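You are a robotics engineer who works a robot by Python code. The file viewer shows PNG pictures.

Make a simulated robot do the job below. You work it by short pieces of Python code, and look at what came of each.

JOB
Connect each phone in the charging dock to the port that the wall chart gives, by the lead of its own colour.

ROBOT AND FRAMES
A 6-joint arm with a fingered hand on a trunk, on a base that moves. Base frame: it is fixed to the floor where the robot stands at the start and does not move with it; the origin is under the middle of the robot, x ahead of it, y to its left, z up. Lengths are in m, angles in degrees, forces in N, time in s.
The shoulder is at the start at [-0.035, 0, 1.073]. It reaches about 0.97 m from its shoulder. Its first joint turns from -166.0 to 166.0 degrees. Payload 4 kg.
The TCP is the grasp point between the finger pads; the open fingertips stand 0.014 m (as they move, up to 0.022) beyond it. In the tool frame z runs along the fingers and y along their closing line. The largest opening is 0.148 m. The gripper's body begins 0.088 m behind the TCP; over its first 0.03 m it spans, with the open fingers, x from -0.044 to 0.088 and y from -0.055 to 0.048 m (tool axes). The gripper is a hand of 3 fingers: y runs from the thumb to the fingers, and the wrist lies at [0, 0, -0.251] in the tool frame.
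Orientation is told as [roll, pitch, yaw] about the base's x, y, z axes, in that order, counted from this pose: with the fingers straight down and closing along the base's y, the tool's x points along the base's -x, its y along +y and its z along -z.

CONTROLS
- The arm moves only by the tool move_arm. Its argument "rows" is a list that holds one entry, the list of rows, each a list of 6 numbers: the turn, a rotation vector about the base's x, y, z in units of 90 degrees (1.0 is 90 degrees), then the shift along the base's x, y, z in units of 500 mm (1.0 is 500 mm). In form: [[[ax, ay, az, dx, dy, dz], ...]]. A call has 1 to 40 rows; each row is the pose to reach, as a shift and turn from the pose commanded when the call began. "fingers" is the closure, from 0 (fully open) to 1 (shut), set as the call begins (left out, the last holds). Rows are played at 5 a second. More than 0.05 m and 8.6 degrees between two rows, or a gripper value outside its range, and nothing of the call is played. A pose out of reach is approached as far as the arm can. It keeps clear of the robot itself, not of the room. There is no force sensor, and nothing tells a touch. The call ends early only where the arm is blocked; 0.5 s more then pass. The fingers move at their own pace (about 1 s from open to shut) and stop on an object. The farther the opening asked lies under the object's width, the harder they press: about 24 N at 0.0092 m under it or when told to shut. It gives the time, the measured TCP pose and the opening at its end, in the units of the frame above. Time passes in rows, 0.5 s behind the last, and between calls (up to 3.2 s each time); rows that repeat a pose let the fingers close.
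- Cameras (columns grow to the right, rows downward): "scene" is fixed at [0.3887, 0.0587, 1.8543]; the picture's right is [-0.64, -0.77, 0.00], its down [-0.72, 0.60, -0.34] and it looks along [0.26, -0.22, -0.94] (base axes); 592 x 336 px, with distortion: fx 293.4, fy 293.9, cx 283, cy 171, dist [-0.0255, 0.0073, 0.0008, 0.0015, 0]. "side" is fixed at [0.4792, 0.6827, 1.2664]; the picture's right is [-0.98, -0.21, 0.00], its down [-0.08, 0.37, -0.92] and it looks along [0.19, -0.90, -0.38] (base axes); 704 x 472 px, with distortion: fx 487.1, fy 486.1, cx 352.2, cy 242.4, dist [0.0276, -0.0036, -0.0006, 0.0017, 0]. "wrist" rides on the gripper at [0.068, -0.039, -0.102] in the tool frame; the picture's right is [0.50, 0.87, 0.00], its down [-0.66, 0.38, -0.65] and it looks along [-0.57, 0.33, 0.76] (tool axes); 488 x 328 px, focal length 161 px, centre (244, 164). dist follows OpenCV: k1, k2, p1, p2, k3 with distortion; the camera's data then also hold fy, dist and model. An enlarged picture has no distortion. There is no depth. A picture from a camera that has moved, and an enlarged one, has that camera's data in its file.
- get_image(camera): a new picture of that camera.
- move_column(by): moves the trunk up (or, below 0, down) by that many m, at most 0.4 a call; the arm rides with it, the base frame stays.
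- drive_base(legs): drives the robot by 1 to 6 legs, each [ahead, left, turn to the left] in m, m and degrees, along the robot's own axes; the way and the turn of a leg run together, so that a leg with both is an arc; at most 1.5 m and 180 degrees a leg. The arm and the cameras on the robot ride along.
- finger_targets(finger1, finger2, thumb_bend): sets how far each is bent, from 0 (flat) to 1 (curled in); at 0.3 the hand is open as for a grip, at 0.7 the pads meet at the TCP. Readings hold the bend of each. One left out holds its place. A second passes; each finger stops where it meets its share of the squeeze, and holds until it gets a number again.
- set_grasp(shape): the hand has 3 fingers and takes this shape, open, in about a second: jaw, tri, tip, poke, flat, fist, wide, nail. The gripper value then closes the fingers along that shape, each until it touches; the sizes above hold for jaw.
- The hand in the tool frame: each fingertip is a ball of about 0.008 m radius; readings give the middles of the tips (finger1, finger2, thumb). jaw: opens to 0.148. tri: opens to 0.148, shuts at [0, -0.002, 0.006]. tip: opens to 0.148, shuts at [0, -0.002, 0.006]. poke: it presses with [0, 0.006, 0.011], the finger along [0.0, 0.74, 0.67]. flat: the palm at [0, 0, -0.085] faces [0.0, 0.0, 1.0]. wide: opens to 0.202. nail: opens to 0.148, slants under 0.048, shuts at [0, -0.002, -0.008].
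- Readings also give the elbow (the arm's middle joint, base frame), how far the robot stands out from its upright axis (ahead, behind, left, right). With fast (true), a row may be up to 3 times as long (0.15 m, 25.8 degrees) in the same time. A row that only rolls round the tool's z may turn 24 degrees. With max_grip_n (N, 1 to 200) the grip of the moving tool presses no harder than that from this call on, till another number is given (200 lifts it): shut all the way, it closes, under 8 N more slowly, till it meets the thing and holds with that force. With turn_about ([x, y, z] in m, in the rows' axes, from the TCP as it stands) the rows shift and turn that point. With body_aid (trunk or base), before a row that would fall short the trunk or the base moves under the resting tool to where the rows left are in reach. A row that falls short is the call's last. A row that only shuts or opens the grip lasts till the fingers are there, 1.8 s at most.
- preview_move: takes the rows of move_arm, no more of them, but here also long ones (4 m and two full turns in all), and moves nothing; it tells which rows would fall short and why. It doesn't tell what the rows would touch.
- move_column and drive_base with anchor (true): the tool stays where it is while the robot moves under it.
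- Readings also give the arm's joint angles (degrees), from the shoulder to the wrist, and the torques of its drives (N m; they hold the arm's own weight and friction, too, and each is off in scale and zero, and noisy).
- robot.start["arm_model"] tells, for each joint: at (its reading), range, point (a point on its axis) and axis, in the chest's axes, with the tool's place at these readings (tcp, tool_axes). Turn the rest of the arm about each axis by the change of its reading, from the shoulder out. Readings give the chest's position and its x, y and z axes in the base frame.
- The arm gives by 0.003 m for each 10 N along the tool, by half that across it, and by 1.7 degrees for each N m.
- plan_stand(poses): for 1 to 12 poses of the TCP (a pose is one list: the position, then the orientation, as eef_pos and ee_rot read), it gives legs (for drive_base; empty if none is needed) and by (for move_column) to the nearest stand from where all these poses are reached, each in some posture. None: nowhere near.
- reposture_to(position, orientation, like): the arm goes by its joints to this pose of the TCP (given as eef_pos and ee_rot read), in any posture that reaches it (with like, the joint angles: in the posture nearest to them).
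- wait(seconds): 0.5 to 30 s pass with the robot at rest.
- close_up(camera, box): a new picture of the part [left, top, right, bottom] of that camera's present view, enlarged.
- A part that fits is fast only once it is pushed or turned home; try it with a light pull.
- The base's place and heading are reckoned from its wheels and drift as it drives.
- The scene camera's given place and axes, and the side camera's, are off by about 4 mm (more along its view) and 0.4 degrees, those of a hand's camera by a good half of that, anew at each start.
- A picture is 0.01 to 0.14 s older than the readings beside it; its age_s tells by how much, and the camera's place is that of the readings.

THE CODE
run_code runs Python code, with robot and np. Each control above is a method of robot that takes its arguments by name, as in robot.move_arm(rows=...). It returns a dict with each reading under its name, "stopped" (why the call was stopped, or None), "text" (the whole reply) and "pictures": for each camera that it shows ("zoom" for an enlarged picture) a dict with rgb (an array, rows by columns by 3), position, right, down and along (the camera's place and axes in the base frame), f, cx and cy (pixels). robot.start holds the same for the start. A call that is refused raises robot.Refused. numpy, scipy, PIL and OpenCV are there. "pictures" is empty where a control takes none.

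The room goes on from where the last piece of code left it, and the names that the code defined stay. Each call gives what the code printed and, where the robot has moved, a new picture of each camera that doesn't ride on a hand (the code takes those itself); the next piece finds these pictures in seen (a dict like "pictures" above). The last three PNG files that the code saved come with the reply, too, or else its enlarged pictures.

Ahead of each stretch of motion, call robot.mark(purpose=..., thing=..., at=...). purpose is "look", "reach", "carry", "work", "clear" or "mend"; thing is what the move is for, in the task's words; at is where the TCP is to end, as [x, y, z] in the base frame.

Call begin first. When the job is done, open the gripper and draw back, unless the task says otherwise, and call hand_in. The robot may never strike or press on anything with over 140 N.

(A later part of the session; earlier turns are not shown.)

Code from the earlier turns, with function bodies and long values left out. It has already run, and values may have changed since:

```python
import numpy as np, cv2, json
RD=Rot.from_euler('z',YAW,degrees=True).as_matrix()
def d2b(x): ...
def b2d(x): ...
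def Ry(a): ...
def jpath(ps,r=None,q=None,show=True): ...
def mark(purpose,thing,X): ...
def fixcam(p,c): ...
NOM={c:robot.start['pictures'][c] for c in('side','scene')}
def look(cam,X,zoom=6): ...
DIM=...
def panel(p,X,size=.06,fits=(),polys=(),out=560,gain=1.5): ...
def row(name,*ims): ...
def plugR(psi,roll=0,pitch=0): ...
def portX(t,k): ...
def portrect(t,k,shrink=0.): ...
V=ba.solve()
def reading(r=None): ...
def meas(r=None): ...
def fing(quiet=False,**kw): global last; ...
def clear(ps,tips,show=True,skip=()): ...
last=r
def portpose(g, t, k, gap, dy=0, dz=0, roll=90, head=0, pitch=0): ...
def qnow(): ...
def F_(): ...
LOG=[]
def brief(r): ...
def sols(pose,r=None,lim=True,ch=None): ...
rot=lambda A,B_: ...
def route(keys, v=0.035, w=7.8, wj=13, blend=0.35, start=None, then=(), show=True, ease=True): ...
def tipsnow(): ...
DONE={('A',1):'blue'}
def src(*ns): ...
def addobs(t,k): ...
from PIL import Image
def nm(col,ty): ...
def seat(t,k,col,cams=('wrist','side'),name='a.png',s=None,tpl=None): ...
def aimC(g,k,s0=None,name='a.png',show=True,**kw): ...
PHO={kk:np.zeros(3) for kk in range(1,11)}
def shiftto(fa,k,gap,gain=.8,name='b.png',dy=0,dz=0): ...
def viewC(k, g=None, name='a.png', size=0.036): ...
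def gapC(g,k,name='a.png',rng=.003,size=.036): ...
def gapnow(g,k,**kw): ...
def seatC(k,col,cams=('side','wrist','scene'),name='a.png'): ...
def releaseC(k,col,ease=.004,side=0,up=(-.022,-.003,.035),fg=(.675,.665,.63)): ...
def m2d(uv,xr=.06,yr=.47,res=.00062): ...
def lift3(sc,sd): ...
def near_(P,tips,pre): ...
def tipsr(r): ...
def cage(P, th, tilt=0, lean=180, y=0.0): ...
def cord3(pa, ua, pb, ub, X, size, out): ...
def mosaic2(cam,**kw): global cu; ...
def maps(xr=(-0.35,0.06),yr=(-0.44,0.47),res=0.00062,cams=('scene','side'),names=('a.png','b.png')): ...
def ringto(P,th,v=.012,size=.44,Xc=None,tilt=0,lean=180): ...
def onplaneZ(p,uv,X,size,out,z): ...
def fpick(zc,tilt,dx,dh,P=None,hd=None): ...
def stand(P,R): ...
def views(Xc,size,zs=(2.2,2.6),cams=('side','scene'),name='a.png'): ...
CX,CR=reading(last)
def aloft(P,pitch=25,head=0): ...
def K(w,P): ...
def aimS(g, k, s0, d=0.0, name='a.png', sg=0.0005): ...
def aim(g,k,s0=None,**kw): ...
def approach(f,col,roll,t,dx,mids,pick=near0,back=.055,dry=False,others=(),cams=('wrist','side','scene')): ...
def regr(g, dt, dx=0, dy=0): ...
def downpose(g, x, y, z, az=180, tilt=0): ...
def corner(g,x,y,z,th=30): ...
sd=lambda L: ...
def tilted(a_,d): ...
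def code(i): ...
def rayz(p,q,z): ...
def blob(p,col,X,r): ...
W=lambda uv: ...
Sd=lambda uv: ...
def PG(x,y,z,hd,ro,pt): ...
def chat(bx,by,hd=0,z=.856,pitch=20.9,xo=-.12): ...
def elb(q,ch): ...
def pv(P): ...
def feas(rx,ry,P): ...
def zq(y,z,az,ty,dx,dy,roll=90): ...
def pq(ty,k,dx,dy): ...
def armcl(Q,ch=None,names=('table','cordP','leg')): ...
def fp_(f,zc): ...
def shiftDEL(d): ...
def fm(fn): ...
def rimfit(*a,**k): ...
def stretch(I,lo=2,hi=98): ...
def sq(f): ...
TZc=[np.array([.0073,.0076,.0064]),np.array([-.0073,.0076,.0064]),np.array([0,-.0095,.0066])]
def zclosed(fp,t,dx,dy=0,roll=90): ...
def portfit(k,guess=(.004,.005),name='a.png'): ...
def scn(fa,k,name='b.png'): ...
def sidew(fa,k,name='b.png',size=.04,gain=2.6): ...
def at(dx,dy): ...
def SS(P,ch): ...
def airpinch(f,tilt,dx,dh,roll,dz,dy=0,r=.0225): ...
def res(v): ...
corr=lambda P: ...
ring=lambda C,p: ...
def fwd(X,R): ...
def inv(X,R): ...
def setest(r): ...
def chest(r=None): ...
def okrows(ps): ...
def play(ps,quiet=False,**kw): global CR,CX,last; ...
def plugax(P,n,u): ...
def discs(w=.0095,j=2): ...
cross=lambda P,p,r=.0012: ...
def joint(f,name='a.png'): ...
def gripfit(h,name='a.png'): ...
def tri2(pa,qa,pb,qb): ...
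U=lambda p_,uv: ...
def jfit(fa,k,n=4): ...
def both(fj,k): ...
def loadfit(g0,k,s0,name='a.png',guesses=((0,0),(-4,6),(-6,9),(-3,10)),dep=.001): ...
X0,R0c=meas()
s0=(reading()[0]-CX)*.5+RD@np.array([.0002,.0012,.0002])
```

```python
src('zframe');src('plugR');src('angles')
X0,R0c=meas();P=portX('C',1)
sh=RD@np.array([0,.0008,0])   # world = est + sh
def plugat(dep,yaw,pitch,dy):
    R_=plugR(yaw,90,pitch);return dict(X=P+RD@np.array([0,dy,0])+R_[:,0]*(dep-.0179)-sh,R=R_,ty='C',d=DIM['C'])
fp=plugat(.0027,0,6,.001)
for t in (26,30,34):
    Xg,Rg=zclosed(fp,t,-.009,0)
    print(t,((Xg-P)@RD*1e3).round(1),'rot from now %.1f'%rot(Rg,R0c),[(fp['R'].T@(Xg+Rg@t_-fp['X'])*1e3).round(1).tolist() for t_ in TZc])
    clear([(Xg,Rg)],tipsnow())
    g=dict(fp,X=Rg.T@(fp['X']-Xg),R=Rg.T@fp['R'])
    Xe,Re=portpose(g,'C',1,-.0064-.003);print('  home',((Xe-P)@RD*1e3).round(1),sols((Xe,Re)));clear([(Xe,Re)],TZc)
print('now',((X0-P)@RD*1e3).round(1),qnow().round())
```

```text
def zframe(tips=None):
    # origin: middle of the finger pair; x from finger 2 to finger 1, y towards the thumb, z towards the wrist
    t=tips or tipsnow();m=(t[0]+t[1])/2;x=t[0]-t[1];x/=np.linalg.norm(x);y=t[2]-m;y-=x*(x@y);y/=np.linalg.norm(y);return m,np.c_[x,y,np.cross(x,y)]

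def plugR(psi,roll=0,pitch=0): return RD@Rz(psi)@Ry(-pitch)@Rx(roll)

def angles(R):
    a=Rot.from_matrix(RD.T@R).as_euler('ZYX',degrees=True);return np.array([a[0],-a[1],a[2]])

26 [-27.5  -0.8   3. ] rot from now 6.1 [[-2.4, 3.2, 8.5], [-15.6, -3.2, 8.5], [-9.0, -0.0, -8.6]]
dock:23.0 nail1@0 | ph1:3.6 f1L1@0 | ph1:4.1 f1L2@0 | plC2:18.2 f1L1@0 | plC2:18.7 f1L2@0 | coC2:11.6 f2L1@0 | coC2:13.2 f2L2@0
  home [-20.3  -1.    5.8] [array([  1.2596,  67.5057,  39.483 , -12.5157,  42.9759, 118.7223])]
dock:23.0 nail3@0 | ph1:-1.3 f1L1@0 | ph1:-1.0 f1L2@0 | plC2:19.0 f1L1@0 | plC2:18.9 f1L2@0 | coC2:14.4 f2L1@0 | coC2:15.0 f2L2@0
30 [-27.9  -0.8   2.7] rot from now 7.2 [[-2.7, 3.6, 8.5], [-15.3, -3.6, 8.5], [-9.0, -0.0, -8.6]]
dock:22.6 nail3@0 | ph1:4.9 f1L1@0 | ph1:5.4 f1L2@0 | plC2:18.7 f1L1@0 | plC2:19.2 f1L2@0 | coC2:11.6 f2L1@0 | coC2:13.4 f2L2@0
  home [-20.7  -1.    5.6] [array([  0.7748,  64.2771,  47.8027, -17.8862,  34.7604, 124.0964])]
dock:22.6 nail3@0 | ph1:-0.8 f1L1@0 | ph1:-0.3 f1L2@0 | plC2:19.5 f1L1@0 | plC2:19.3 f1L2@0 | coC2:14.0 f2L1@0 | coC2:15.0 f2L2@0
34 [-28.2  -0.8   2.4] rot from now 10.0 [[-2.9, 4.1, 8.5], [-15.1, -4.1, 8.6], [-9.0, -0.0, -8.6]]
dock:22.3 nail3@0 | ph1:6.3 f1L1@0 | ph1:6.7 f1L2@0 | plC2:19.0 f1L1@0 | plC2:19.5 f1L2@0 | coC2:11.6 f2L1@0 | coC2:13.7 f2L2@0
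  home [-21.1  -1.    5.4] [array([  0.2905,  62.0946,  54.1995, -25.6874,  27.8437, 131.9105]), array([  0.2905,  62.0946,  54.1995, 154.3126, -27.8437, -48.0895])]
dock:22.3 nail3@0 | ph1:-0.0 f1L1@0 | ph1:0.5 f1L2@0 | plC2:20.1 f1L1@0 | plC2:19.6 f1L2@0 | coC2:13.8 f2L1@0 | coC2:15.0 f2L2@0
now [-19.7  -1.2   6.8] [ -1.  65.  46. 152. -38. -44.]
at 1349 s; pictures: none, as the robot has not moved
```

```python
X0,R0c=meas()
R1=RD@Ry(-5)@RD.T@R0c;print((RD.T@R1).round(2).T.tolist())
fp=plugat(.0027,0,6,.001)
m=(TZc[0]+TZc[1])/2
Xg=fp['X']+fp['R']@np.array([-.009,.0008,.00855])-R1@m
print(((Xg-P)@RD*1e3).round(1),[(fp['R'].T@(Xg+R1@t_-fp['X'])*1e3).round(1).tolist() for t_ in TZc],sols((Xg,R1)))
dg=(Xg-X0)@RD;print(dg*1e3)
X1=X0+RD@np.array([-.0005,-.0035,0]);X2=X0+RD@np.array([dg[0],-.0035,dg[2]])
mark('mend',nm('red','C'),X2)
Rm=RD@Ry(-2.5)@RD.T@R0c
ps=[(X1,R0c),((X1+X2)/2,Rm),(X2,R1)]
clear(ps,tipsnow());play(ps)
s0=RD@np.array([.0002,.001,.0002])
hl=loadfit(None,1,s0,guesses=((-6,6),(0,6),(6,6),(-10,8)),dep=.0027)
```

```text
[[0.79, -0.06, 0.6], [-0.09, -1.0, 0.03], [0.6, -0.08, -0.8]]
[-27.3  -0.3   3.2] [[-2.8, 4.6, 9.0], [-15.2, -3.0, 8.1], [-7.4, -0.0, -8.5]] [array([ -2.0694,  62.0214,  56.2948, -41.5758,  29.3492, 151.5483]), array([ -2.0694,  62.0214,  56.2948, 138.4242, -29.3492, -28.4517])]
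[-7.5421  0.8922 -3.6077]
dock:20.9 nail3@1 | ph1:3.4 f1L1@0 | ph1:1.6 f1L2@0 | plC2:15.5 f1L1@2 | plC2:15.8 f1L2@2 | coC2:10.7 f2L1@1 | coC2:11.6 f2L2@0
t 1350.0  D [-21.3 184.5  87.7] read-cmd [-1.1  0.7  0.9] bend [0.67, 0.66, 0.65] tips [[10.9, 5.8, 7.7], [-14.2, 4.2, 5.7], [0.3, -18.7, 6.5]] F [1.  1.1 0. ]
rim None 0 21
[2.56 2.6  0.82] [-4.3  8.9 90.2] inl 0.79/70
balls f1,f2,th in plug [[2.7, 5.6, 14.5], [-20.3, -4.5, 12.9], [-6.9, 0.8, -10.0]] wrist dir [-0.47  0.88 -0.04]
at 1350 s; pictures: scene, side, a.png
```

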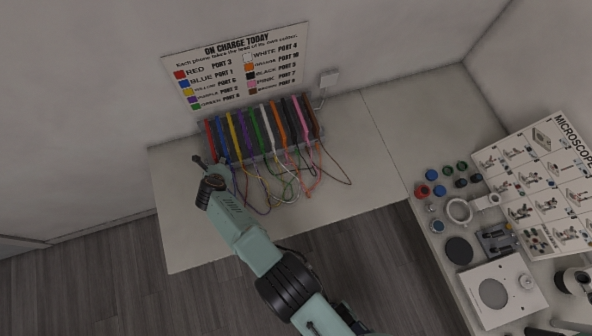

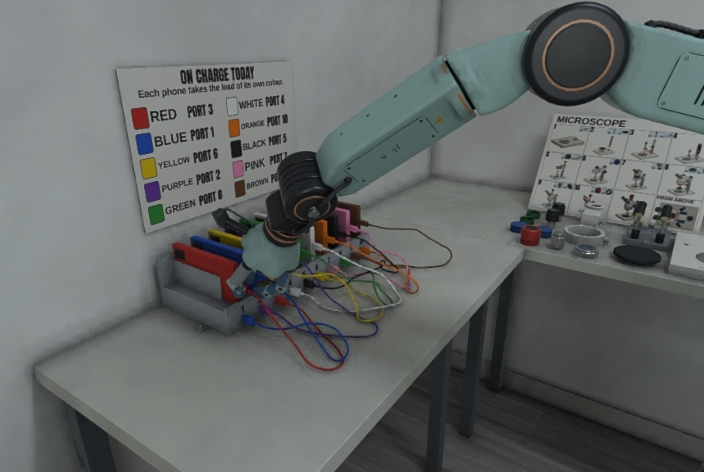

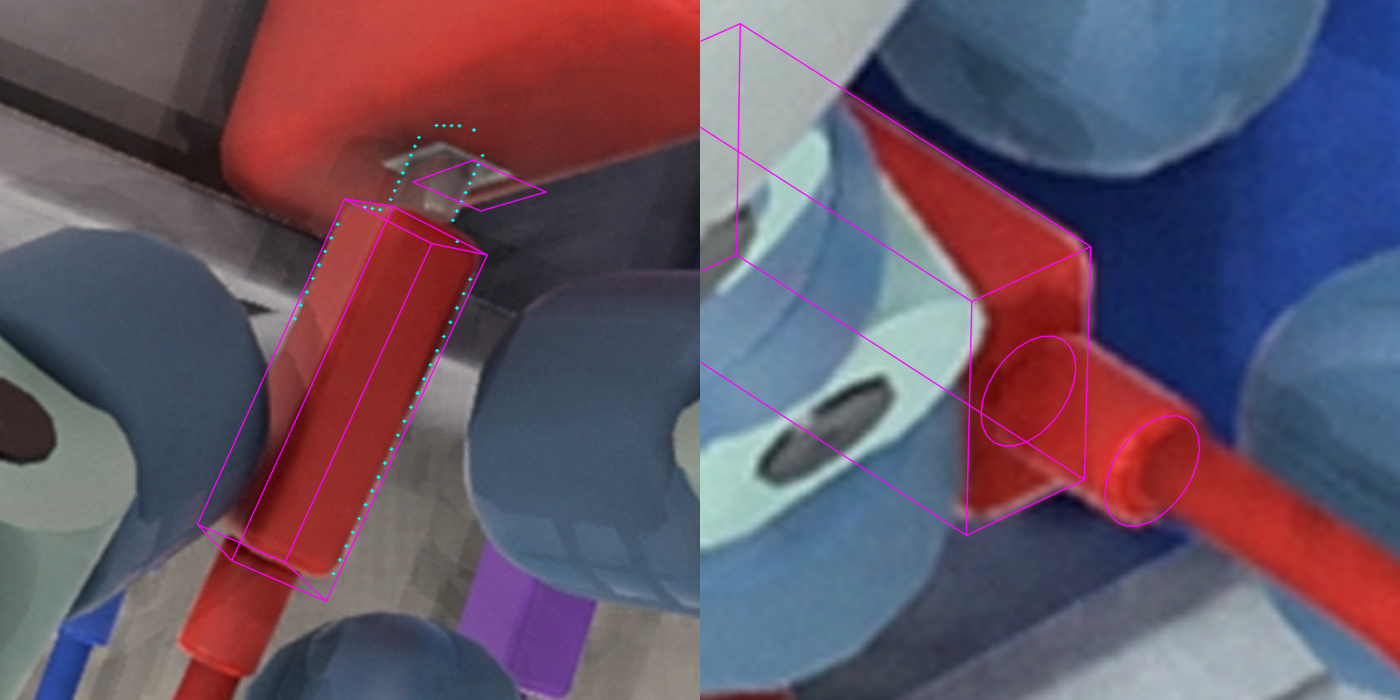

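```python
X0,R0c=meas();X1=X0+RD@np.array([-.0008,.005,-.0007]);mark('mend',nm('red','C'),X1)
play([(X1,R0c)],quiet=True);fing(finger1=.70,finger2=.70,thumb_bend=.70)
s0=RD@np.array([.0002,.001,.0002])
hl=loadfit(None,1,s0,guesses=((-6,6),(0,6),(6,6),(10,8),(3,9)),dep=.0027)
```

```text
t 1351.7  D [-22.1 189.5  87. ] read-cmd [-0.7  0.6  0.1] bend [0.67, 0.69, 0.7] tips [[8.8, 7.6, 7.7], [-6.3, 8.2, 6.2], [0.4, -8.8, 6.4]] F [0.2 0.8 0.9]
rim [ 0.4 -0.1  0.7] 0.27834454 31
[ 3.03 -0.56 -0.25] [-2.3  9.3 87.6] inl 0.71/31
balls f1,f2,th in plug [[-0.8, 5.5, 8.9], [-14.9, -0.2, 8.8], [-8.1, 2.8, -7.9]] wrist dir [-0.47  0.88 -0.02]
at 1352 s; pictures: scene, side, a.png
```

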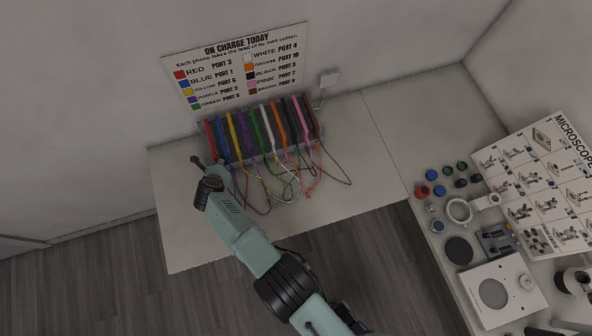

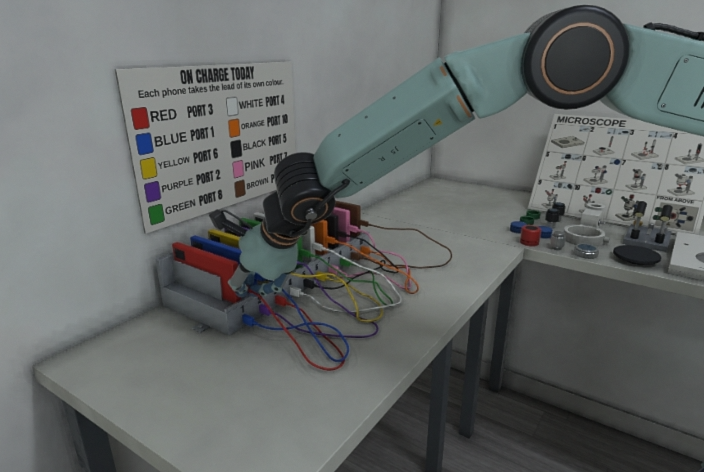

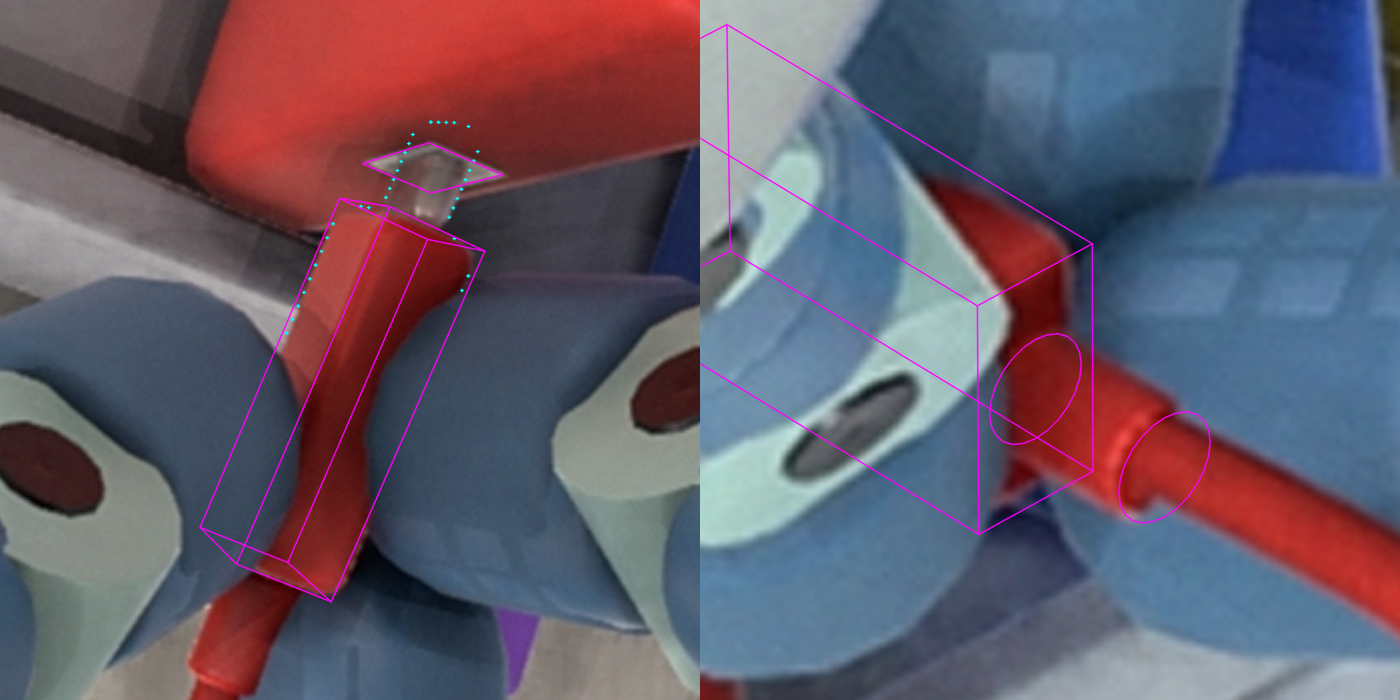

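```python
X0,R0c=meas();s=hl['sh']['wrist'];Pm=P-s+RD@np.array([.0015,0,0])
for a in (6,7,8,9):
    Q_=RD@Ry(a)@RD.T;print(a,[q.round().tolist() for q in sols((Pm+Q_@(X0-Pm),Q_@R0c),lim=False)])
a=7.5
ps=[]
for u in (.5,1):
    Q_=RD@Ry(a*u)@RD.T;ps.append((Pm+Q_@(X0-Pm)+RD@np.array([.0012,-.0005,.0003])*u,Q_@R0c))
print((b2d(ps[-1][0])*1e3).round(1));clear(ps,tipsnow());Q,E=jpath(ps);print(Q.round(),E)
if Q[:,3].max()<161:
    tq0=last['joint torques'];mark('work',nm('red','C'),ps[-1][0]);play(ps)
    hl=loadfit(None,1,s,guesses=((-3,2),(0,2),(-6,3),(3,3),(-2,5)),dep=.003)
```

```text
6 [[-1.0, 64.0, 48.0, -27.0, 38.0, 137.0], [-1.0, 64.0, 48.0, 153.0, -38.0, -43.0]]
7 [[-1.0, 65.0, 46.0, -26.0, 39.0, 135.0], [-1.0, 65.0, 46.0, 154.0, -39.0, -45.0]]
8 [[-1.0, 66.0, 44.0, -24.0, 41.0, 133.0], [-1.0, 66.0, 44.0, 156.0, -41.0, -47.0]]
9 [[-1.0, 67.0, 42.0, -22.0, 43.0, 131.0], [-1.0, 67.0, 42.0, 158.0, -43.0, -49.0]]
[-20.2 189.   91.1]
dock:24.6 nail3@0 | ph1:2.7 f1L1@1 | ph1:3.2 f1L2@1 | plC2:19.3 f1L1@0 | plC2:19.1 f1L2@0 | coC2:17.6 f2L1@1 | coC2:18.1 f2L2@1
n 2 end [ -1.  65.  47. 155. -39. -46.] min|j5| 33.0 maxstep [1. 2. 6. 8. 6. 8.] err 0.0
[[ -2.  63.  53. 147. -33. -38.]
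 [ -1.  65.  47. 155. -39. -46.]] [np.float64(1.7064021832189737e-13), np.float64(4.301457052053588e-13)]
t 1352.6  D [-20.2 189.   91.1] read-cmd [-0.4  0.2 -0.1] bend [0.7, 0.69, 0.69] tips [[7.7, 5.0, 6.4], [-9.5, 2.7, 7.0], [-0.2, -14.4, 8.1]] F [ 0.1  0.  -3.6]
rim None 0 14
[ 3.29 -0.39 -0.09] [-7.9  2.2 87.2] inl 0.70/44
balls f1,f2,th in plug [[-0.6, 6.0, 8.8], [-15.6, -2.4, 7.1], [-7.8, 1.1, -10.3]] wrist dir [-0.46  0.89  0.03]
at 1353 s; pictures: scene, side, a.png
```

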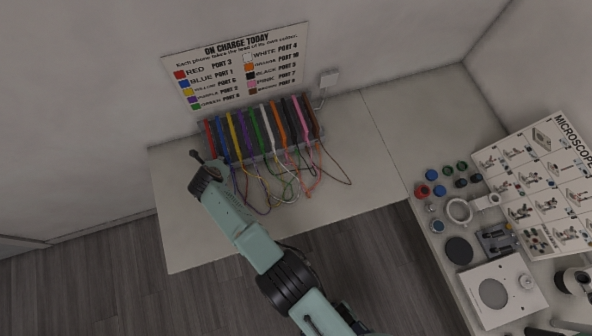

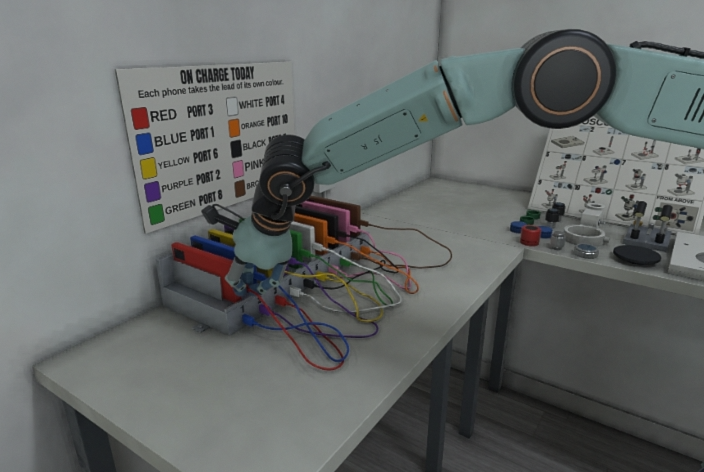

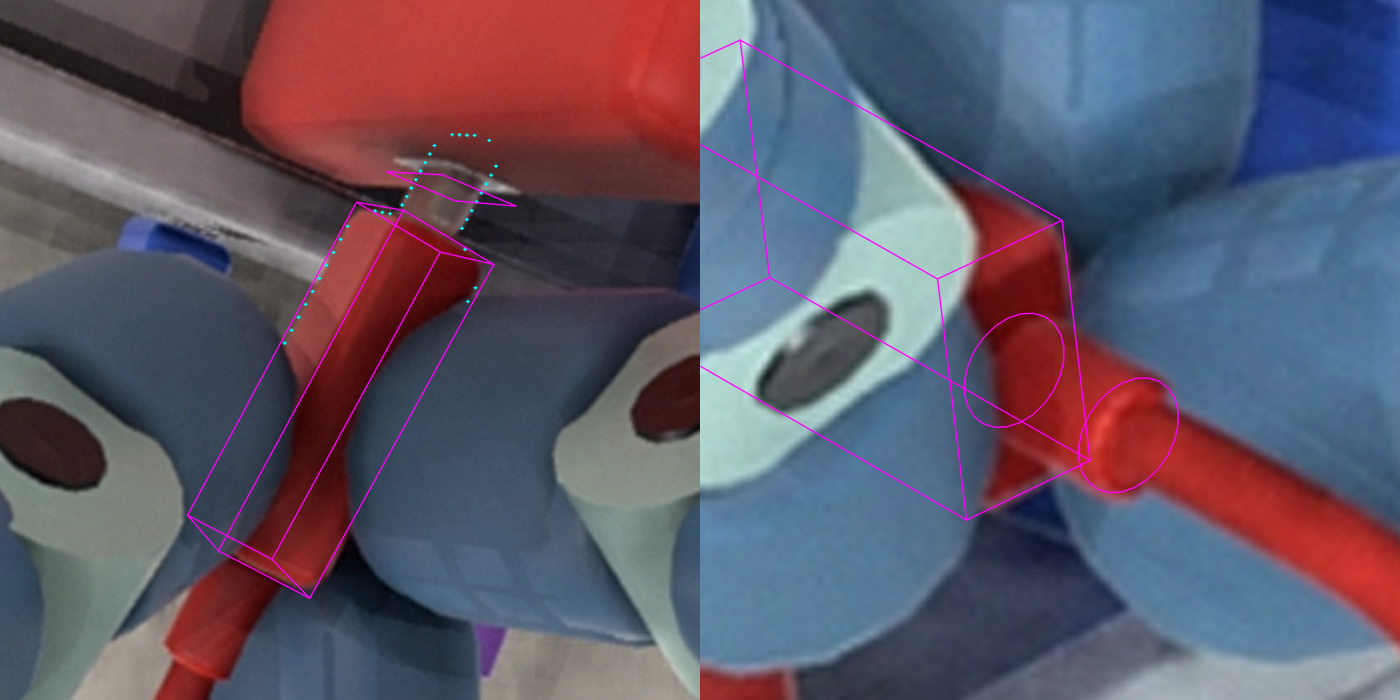

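```python
X0,R0c=meas();tq0=last['joint torques']
ps=[(X0+RD@np.array(d_)*1e-3,R0c) for d_ in [(.5,-2,.3),(2,-3.5,.6),(5,-4.5,.8),(8,-5.3,.8),(10.5,-5.8,.8)]]
mark('work',nm('red','C'),X0+RD@np.array([.004,-.003,0]));play(ps)
s0=(reading()[0]-CX)+RD@np.array([-.0004,.0004,.0002])
hl=loadfit(None,1,s0,guesses=((-3,2),(0,0),(-8,2),(5,0),(10,0)),dep=.005)
```

```text
t 1354.2  D [ -9.7 183.2  91.9] read-cmd [-4.5  1.6  0. ] bend [0.71, 0.68, 0.7] tips [[6.5, 3.7, 5.6], [-10.0, 3.6, 8.0], [-0.4, -14.4, 9.6]] F [-10.3   1.5   2.5]
rim None 0 0
[ 6.01 -0.12  0.46] [-2.5  1.6 87.4] inl 0.62/60
balls f1,f2,th in plug [[-0.1, 5.7, 9.4], [-13.5, -4.2, 8.7], [-3.6, -1.0, -8.9]] wrist dir [-0.47  0.88 -0.02]
at 1354 s; pictures: scene, side, a.png
```

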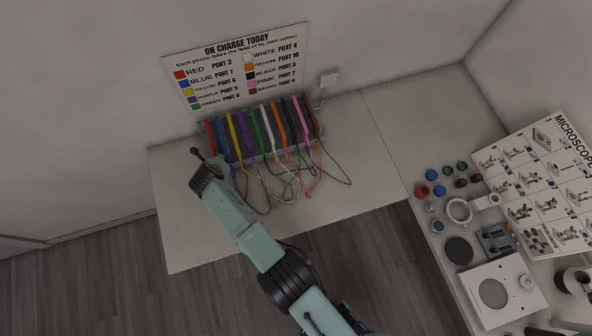

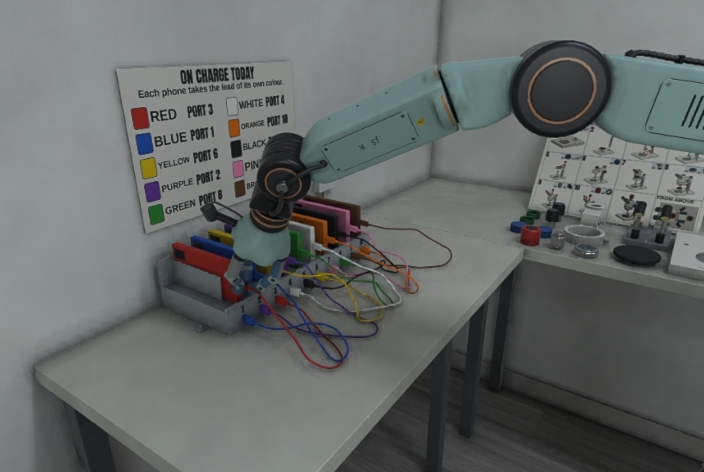

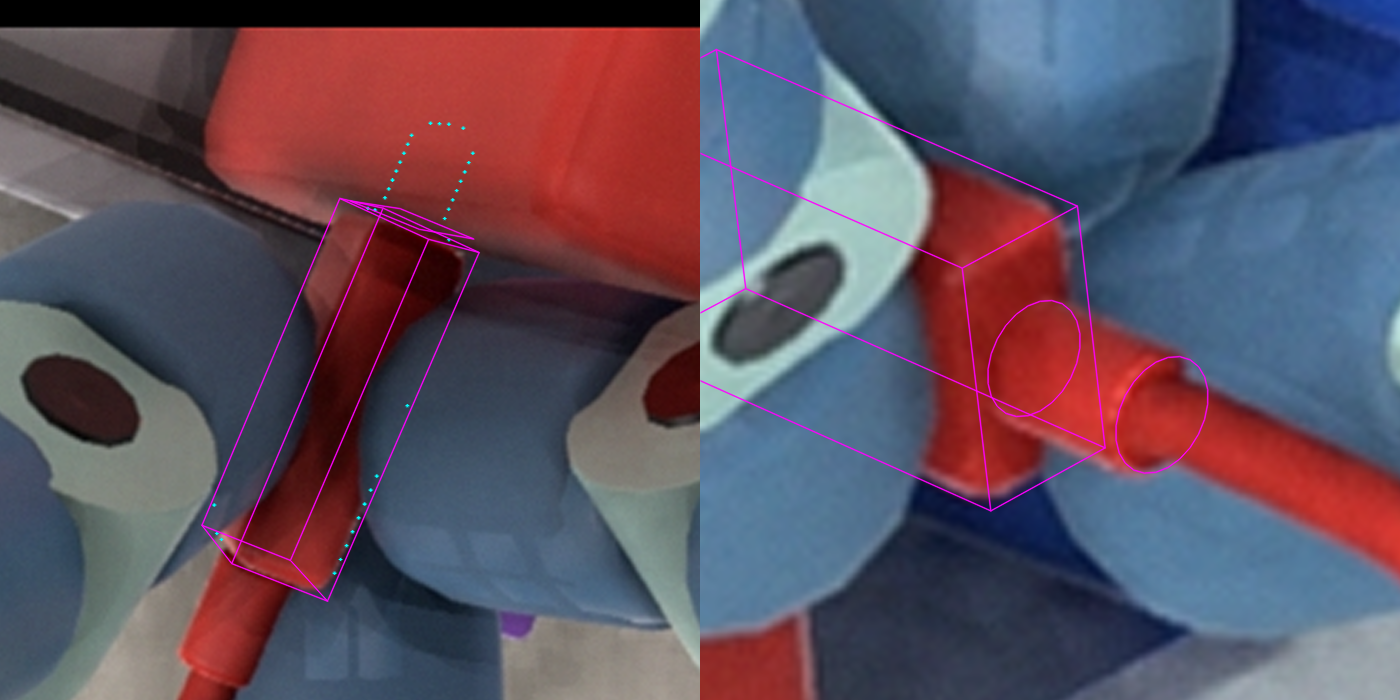

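```python
p=look('wrist',P-RD[:,0]*.003,6);p=dict(p,position=p['position']+s0)
row('a.png',panel(p,P-RD[:,0]*.001,.026,out=800,gain=2.2))
```

```text
at 1354 s; pictures: a.png
```

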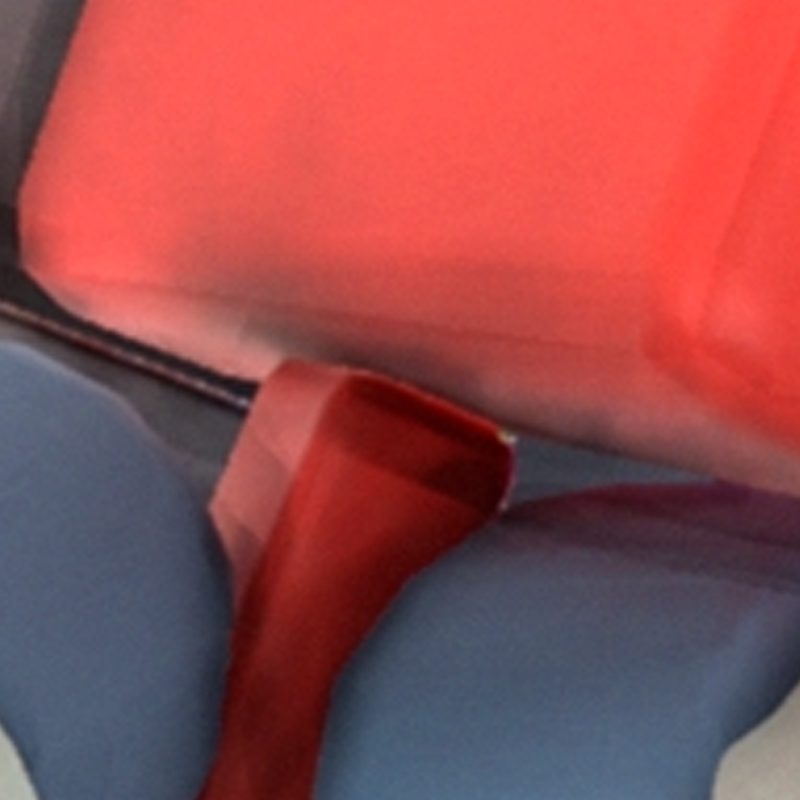

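```python
f=releaseC(1,'red',ease=.0058,side=.0025)
brief(last)
```

```text
dock:24.9 nail3@0 | ph1:5.2 f1L1@0 | ph1:4.8 f1L2@0 | plC2:19.4 f1L1@0 | plC2:17.5 f1L2@0 | coC2:11.1 f2L1@1 | coC2:11.6 f2L2@1
seat C 1 depth 6.5 of 6.4 [-0.8 -0.6] [ 0.1 -1.1 91.6] inl 0.65/57
t 1357.8  D [-37.5 182.7 126.9] read-cmd [ 0.1 -0.7 -0.9] bend [0.67, 0.66, 0.64] tips [[10.8, 6.7, 5.5], [-13.6, 8.1, 6.0], [0.2, -21.2, 6.8]] F [ 0.6 -0.6  2.8]
at 1358 s; pictures: scene, side, a.png
```

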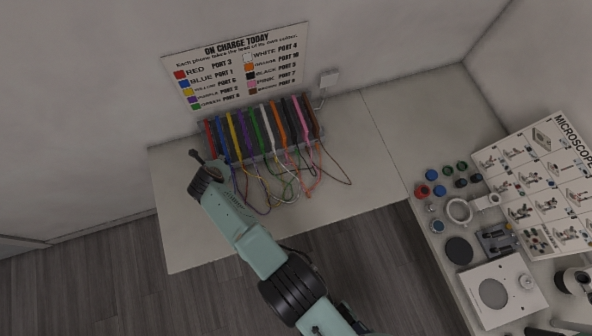

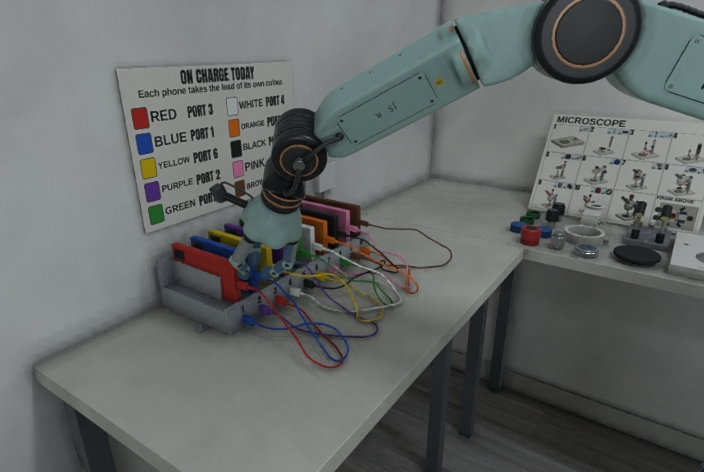

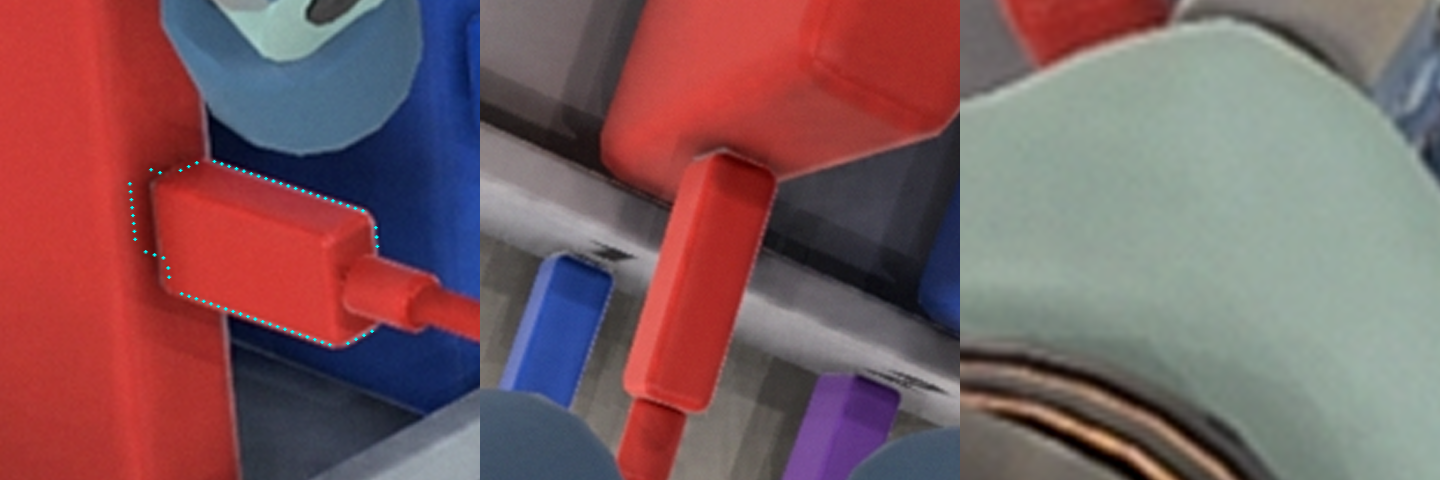

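```python
DONE[('C',1)]='red';addobs('C',1)
print(sorted(DONE.items()))
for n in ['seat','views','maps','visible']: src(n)
print({k:(v@RD*1e3).round(1).tolist() for k,v in PHO.items()})
```

```text
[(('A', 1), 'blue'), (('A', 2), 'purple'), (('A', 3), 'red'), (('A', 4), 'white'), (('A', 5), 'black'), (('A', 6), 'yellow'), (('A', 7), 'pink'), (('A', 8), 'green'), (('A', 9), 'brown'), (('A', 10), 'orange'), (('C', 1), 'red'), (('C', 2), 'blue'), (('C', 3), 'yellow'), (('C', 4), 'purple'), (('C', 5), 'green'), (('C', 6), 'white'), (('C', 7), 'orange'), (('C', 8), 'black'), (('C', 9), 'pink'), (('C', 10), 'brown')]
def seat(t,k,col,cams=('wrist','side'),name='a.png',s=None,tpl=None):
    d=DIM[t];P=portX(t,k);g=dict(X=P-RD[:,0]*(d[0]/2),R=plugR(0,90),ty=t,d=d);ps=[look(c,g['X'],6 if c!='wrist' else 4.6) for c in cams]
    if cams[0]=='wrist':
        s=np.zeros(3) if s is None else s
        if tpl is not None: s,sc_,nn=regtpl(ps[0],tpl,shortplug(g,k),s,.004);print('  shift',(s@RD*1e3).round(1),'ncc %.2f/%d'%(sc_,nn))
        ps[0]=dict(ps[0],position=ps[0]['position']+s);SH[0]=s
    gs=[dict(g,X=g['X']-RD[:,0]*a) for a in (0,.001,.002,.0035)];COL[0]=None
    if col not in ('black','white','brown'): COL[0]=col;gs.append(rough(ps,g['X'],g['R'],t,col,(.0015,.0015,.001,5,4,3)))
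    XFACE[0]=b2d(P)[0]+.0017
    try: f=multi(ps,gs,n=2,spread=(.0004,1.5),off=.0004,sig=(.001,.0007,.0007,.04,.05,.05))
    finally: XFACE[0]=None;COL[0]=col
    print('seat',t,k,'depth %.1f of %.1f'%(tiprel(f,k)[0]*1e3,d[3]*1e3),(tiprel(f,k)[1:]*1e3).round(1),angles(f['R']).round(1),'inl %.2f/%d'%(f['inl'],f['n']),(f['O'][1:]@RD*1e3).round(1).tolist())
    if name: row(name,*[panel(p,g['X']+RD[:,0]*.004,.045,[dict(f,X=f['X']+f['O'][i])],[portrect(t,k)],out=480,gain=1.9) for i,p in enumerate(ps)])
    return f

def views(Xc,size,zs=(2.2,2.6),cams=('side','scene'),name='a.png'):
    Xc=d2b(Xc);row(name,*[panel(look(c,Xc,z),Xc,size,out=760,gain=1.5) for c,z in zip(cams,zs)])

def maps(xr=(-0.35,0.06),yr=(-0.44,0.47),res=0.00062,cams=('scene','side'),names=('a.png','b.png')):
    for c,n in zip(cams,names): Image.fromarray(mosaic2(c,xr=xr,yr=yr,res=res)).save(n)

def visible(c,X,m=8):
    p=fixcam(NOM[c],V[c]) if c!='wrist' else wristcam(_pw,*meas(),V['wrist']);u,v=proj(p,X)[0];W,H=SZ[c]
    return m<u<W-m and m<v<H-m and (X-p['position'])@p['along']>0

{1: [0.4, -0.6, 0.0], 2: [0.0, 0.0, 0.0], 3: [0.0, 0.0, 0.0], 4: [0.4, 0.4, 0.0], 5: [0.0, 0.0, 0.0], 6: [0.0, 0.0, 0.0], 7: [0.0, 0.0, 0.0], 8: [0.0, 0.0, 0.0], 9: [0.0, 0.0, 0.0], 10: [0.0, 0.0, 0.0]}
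at 1358 s; pictures: none, as the robot has not moved
```

```python
X0,R0c=meas()
for c in ('side','scene'): print(c,b2d(np.array(fixcam(NOM[c],V[c])['position'])).round(2))
keys=[(d2b([-.06,.184,.205]),R0c),(d2b([-.25,.19,.27]),R0c)]
ps,Q=route(keys,v=.04)
print(Q.round());print([(b2d(p_[0])*1e3).round().tolist() for p_ in ps])
t0=np.array(tipsnow());t1=np.array([[.071,.041,.006],[-.071,.041,.006],[0,-.082,.006]])
al=[(X0,R0c)]+ps
for tt in (.1,.2,.3,.4,.5,.6,.7,.8,1.,1.2):
    u=min(1,tt/.85);j=max(0,(tt-.27)/.2);i=int(j);Xp=al[i][0]+(al[i+1][0]-al[i][0])*(j-i)
    print(tt,end=' ');clear([(Xp,R0c)],list(t0+(t1-t0)*u))
```

```text
side [-0.58  0.7   0.47]
scene [-0.43  0.08  1.06]
rows 10 keys [[154, -39, -45], [155, -42, -46], [142, -36, -22]] later []
[[ -1.  57.  55. 154. -39. -45.]
 [ -2.  54.  57. 155. -40. -45.]
 [ -2.  49.  61. 154. -41. -44.]
 [ -3.  44.  67. 153. -41. -42.]
 [ -5.  39.  75. 151. -40. -39.]
 [ -7.  34.  82. 149. -39. -34.]
 [ -9.  29.  89. 146. -38. -30.]
 [-11.  24.  96. 144. -37. -26.]
 [-12.  21. 101. 142. -36. -23.]
 [-13.  20. 102. 142. -36. -22.]]
[[-40.0, 183.0, 135.0], [-47.0, 183.0, 158.0], [-62.0, 184.0, 188.0], [-85.0, 185.0, 210.0], [-117.0, 186.0, 224.0], [-151.0, 187.0, 236.0], [-185.0, 188.0, 248.0], [-219.0, 189.0, 259.0], [-242.0, 190.0, 267.0], [-250.0, 190.0, 270.0]]
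0.1 ph2:28.2 f1L1@0 | ph1:20.9 nail1@0 | coC2:23.3 nail2@0 | plC1:25.9 nail3@0 | coC1:16.4 nail2@0
0.2 ph2:29.1 f1L1@0 | ph1:18.1 nail1@0 | coC2:17.4 nail2@0 | coC1:16.8 nail2@0
0.3 ph2:13.5 nail1@0 | coC2:14.0 nail2@0 | coC1:21.8 nail2@0
0.4 ph2:16.1 nail1@0 | coC2:18.4 nail2@0
0.5 ph2:26.2 nail1@0 | coC2:27.7 nail2@0
0.6 
0.7 
0.8 
1.0 
1.2
at 1358 s; pictures: none, as the robot has not moved
```

```python
mark('clear',nm('red','C'),ps[-1][0]);play(ps,fingers=0.0)
views([-.05,0,.05],.62,zs=(1.9,2.2))
```

```text
t 1360.3  D [-250.  190.  270.] read-cmd [ 2.1  0.4 -1.3] bend [0.3, 0.3, 0.3] tips [[71.3, 41.6, 5.7], [-71.6, 41.1, 6.6], [-0.3, -82.1, 6.4]] F [-6.7  1.1 14.8]
at 1360 s; pictures: scene, side, a.png
```

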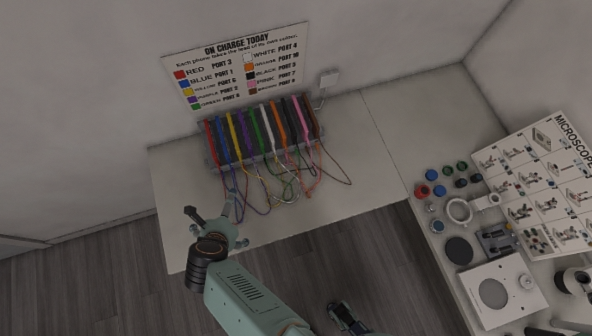

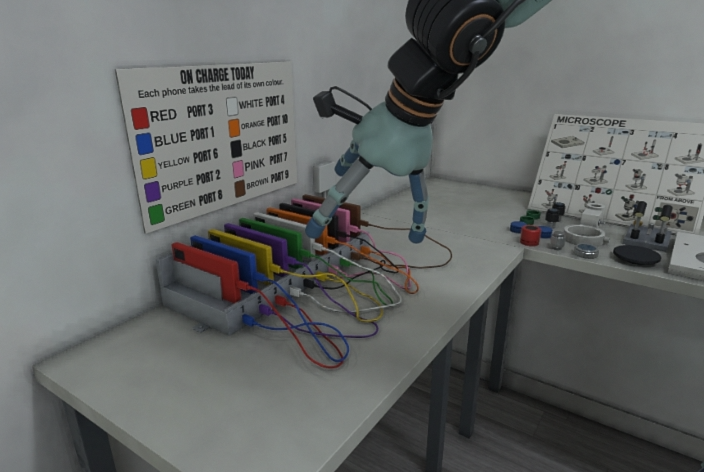

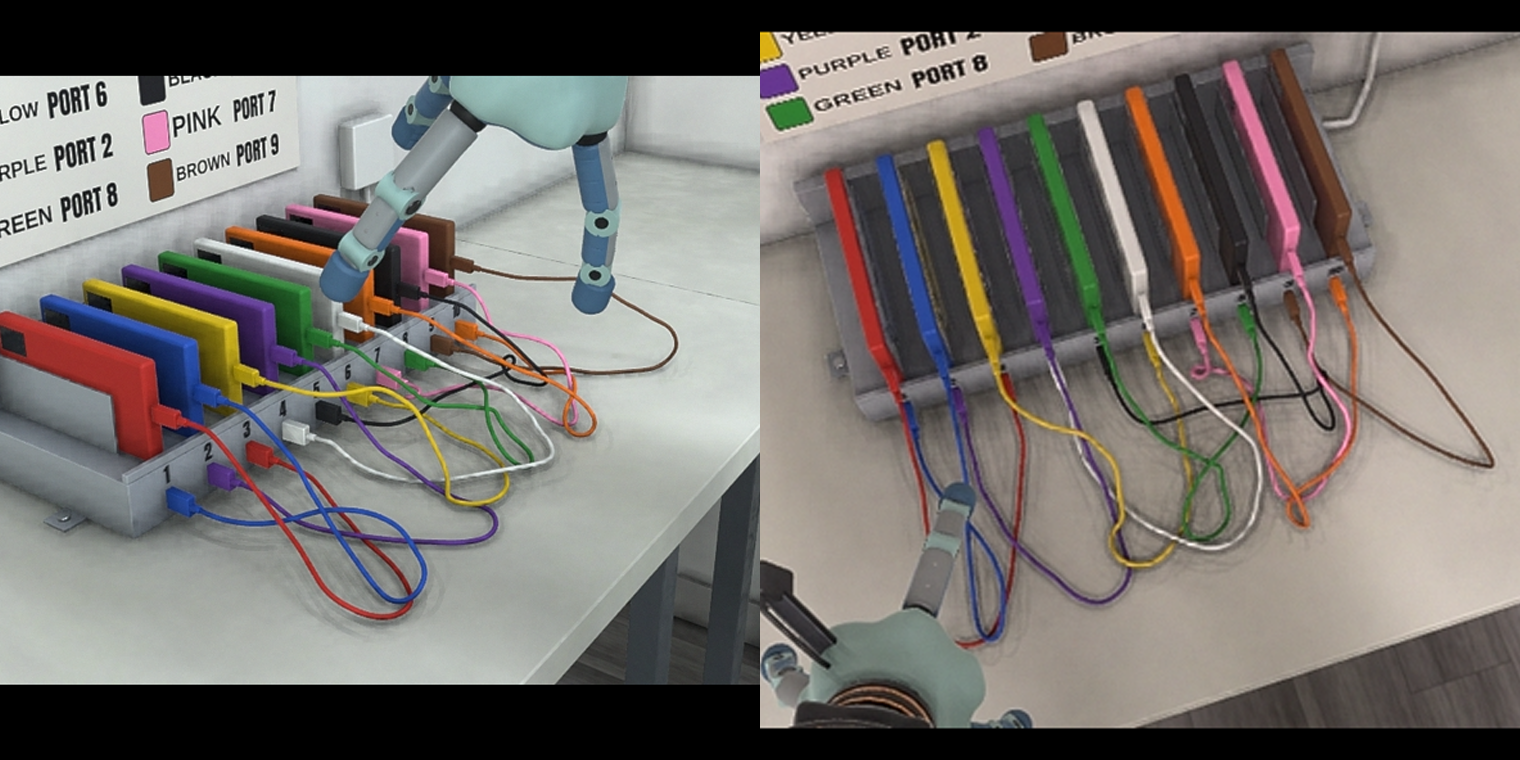

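```python
FA={};FC={}
for k in range(1,11):
    try: FA[k]=seat('A',k,DONE[('A',k)],cams=('side','scene'),name=None)
    except Exception as e: print('A',k,'ERR',e)
for k in range(1,11):
    try: FC[k]=seatC(k,DONE[('C',k)],cams=('side','scene'),name=None)
    except Exception as e: print('C',k,'ERR',e)
def mont(t,name,cam='side',size=.04,gain=2.):
    ims=[]
    for k in range(1,11):
        Xc=portX(t,k)-RD[:,0]*.008;im=panel(look(cam,Xc,6),Xc,size,out=320,gain=gain);ims.append(np.asarray(im))
    Image.fromarray(np.vstack([np.hstack(ims[:5]),np.hstack(ims[5:])]).astype(np.uint8)).save(name)
mont('A','a.png');mont('C','b.png')
```

```text
seat A 1 depth 8.9 of 9.0 [0.9 0.8] [ 1.2  2.  86.7] inl 0.71/100 [[0.0, 0.0, 0.0]]
seat A 2 depth 9.2 of 9.0 [1.3 1. ] [ 2.4  1.2 87.9] inl 0.75/97 [[0.0, 0.1, 0.0]]
seat A 3 depth 9.0 of 9.0 [1.4 1. ] [ 2.3  2.7 86. ] inl 0.67/97 [[-0.0, 0.1, -0.0]]
seat A 4 depth 9.2 of 9.0 [0.3 0.1] [ 3.1 -0.3 90.3] inl 0.89/96 [[0.0, -0.1, 0.0]]
seat A 5 depth 9.8 of 9.0 [-0.8 -0.2] [ 0.4  0.2 85. ] inl 0.75/93 [[-0.0, -0.0, 0.0]]
seat A 6 depth 9.3 of 9.0 [0.2 0.2] [-0.   0.1 91.8] inl 0.77/91 [[0.0, 0.0, 0.0]]
seat A 7 depth 8.9 of 9.0 [0.3 0.3] [-0.3  1.3 87.7] inl 0.88/94 [[0.0, 0.0, 0.0]]
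seat A 8 depth 9.3 of 9.0 [0.5 0.4] [ 2.5 -0.2 88.6] inl 0.64/92 [[0.1, 0.0, 0.0]]
seat A 9 depth 9.5 of 9.0 [0.2 0.2] [ 0.   0.3 88.6] inl 0.83/89 [[0.1, 0.1, 0.0]]
seat A 10 depth 9.4 of 9.0 [0.4 0.4] [ 0.1  0.1 88.9] inl 0.86/90 [[0.1, 0.0, 0.0]]
seat C 1 depth 6.9 of 6.4 [-0.2 -0.2] [ 1.6 -0.  91. ] inl 0.60/95
seat C 2 depth 7.0 of 6.4 [ 0.  -0.4] [-1.9 -0.6 90.3] inl 0.59/91
seat C 3 depth 6.4 of 6.4 [ 0.1 -0.4] [-5.4 -1.2 91.4] inl 0.58/91
seat C 4 depth 6.0 of 6.4 [1.1 0.3] [-0.2  0.3 90. ] inl 0.67/96
seat C 5 depth 6.7 of 6.4 [-0.8  0.1] [-0.7  2.1 92.2] inl 0.69/95
seat C 6 depth 6.5 of 6.4 [0.5 0.3] [-3.4  1.8 91.1] inl 0.80/91
seat C 7 depth 6.4 of 6.4 [-0.5  0.1] [-2.   0.2 88.9] inl 0.61/89
seat C 8 depth 7.2 of 6.4 [1.  0.4] [-0.3  0.5 88.9] inl 0.87/89
seat C 9 depth 6.4 of 6.4 [0.1 0.2] [-0.3  2.7 89.6] inl 0.70/92
seat C 10 depth 6.2 of 6.4 [-0.7  0.3] [-0.3  2.2 89.5] inl 0.96/93
at 1360 s; pictures: a.png, b.png
```

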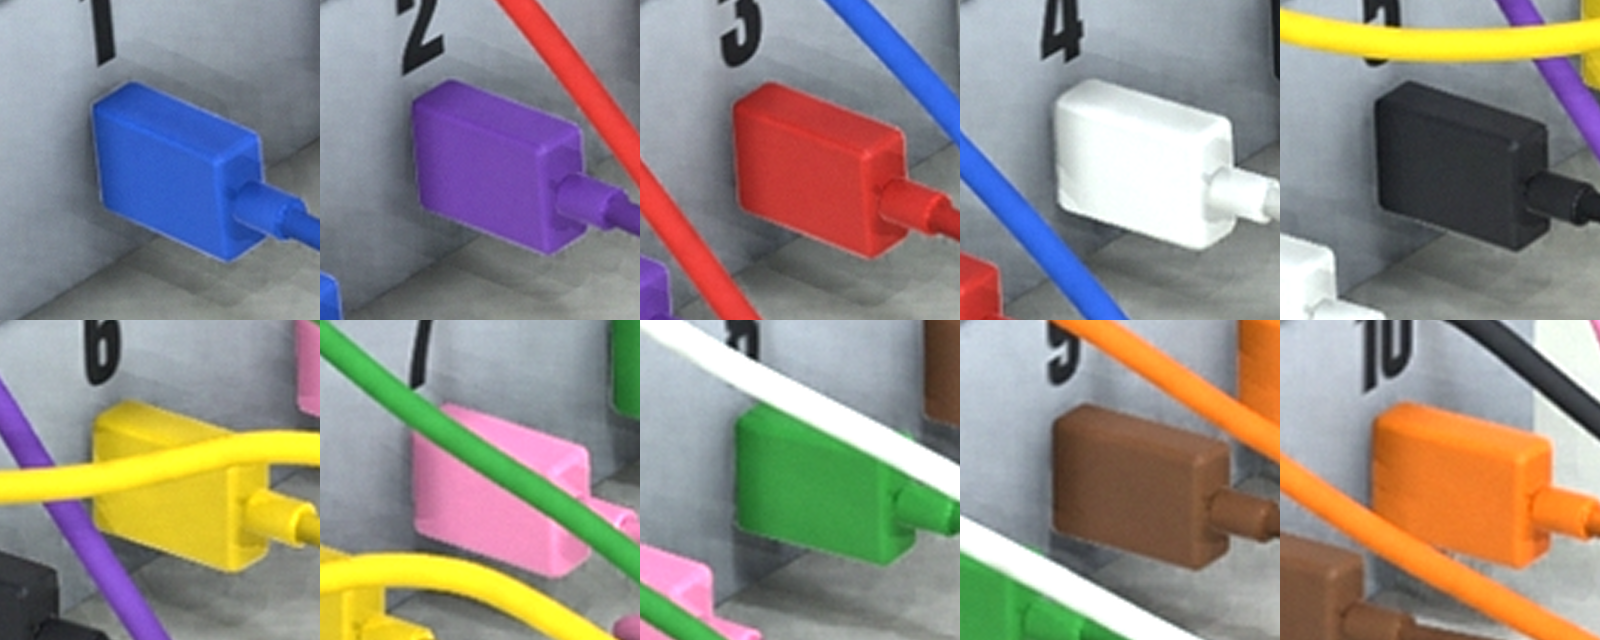

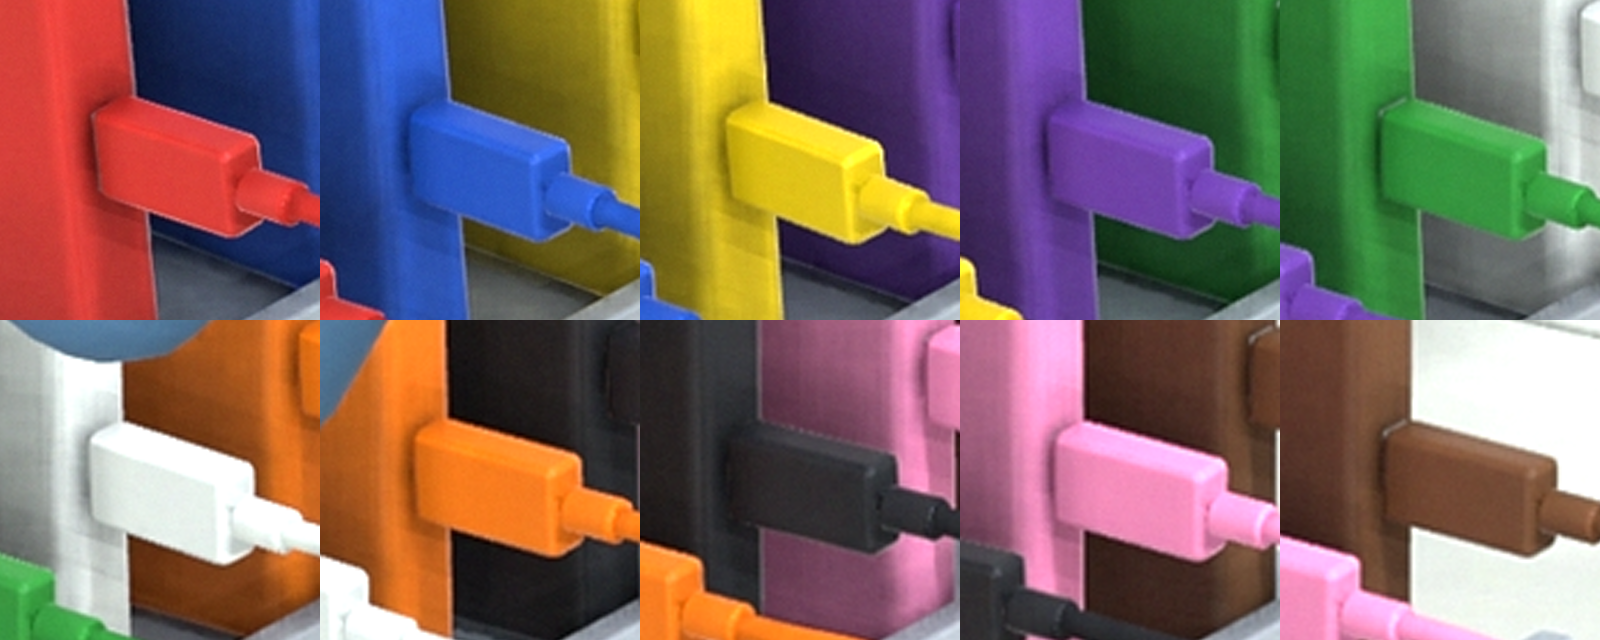

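```python
ims=[]
for k in (5,10,1,9):
    Xc=portX('C',k)-RD[:,0]*.001;ims.append(panel(look('side',Xc,6),Xc,.02,[],[portrect('C',k)],out=400,gain=2.2))
ims2=[]
for k in (5,10,1,9):
    Xc=portX('C',k)-RD[:,0]*.001;ims2.append(panel(look('side',Xc,6),Xc,.02,out=400,gain=2.2))
Image.fromarray(np.vstack([np.hstack([np.asarray(i) for i in ims]),np.hstack([np.asarray(i) for i in ims2])]).astype(np.uint8)).save('a.png')
r=robot.close_up(camera='side',box=[100,50,380,240]);Image.fromarray(r['pictures']['zoom']['rgb']).save('b.png')
r=robot.get_image(camera='wrist');Image.fromarray(r['pictures']['wrist']['rgb']).resize((976,656)).save('c.png')
```

```text
at 1360 s; pictures: a.png, b.png, c.png
```

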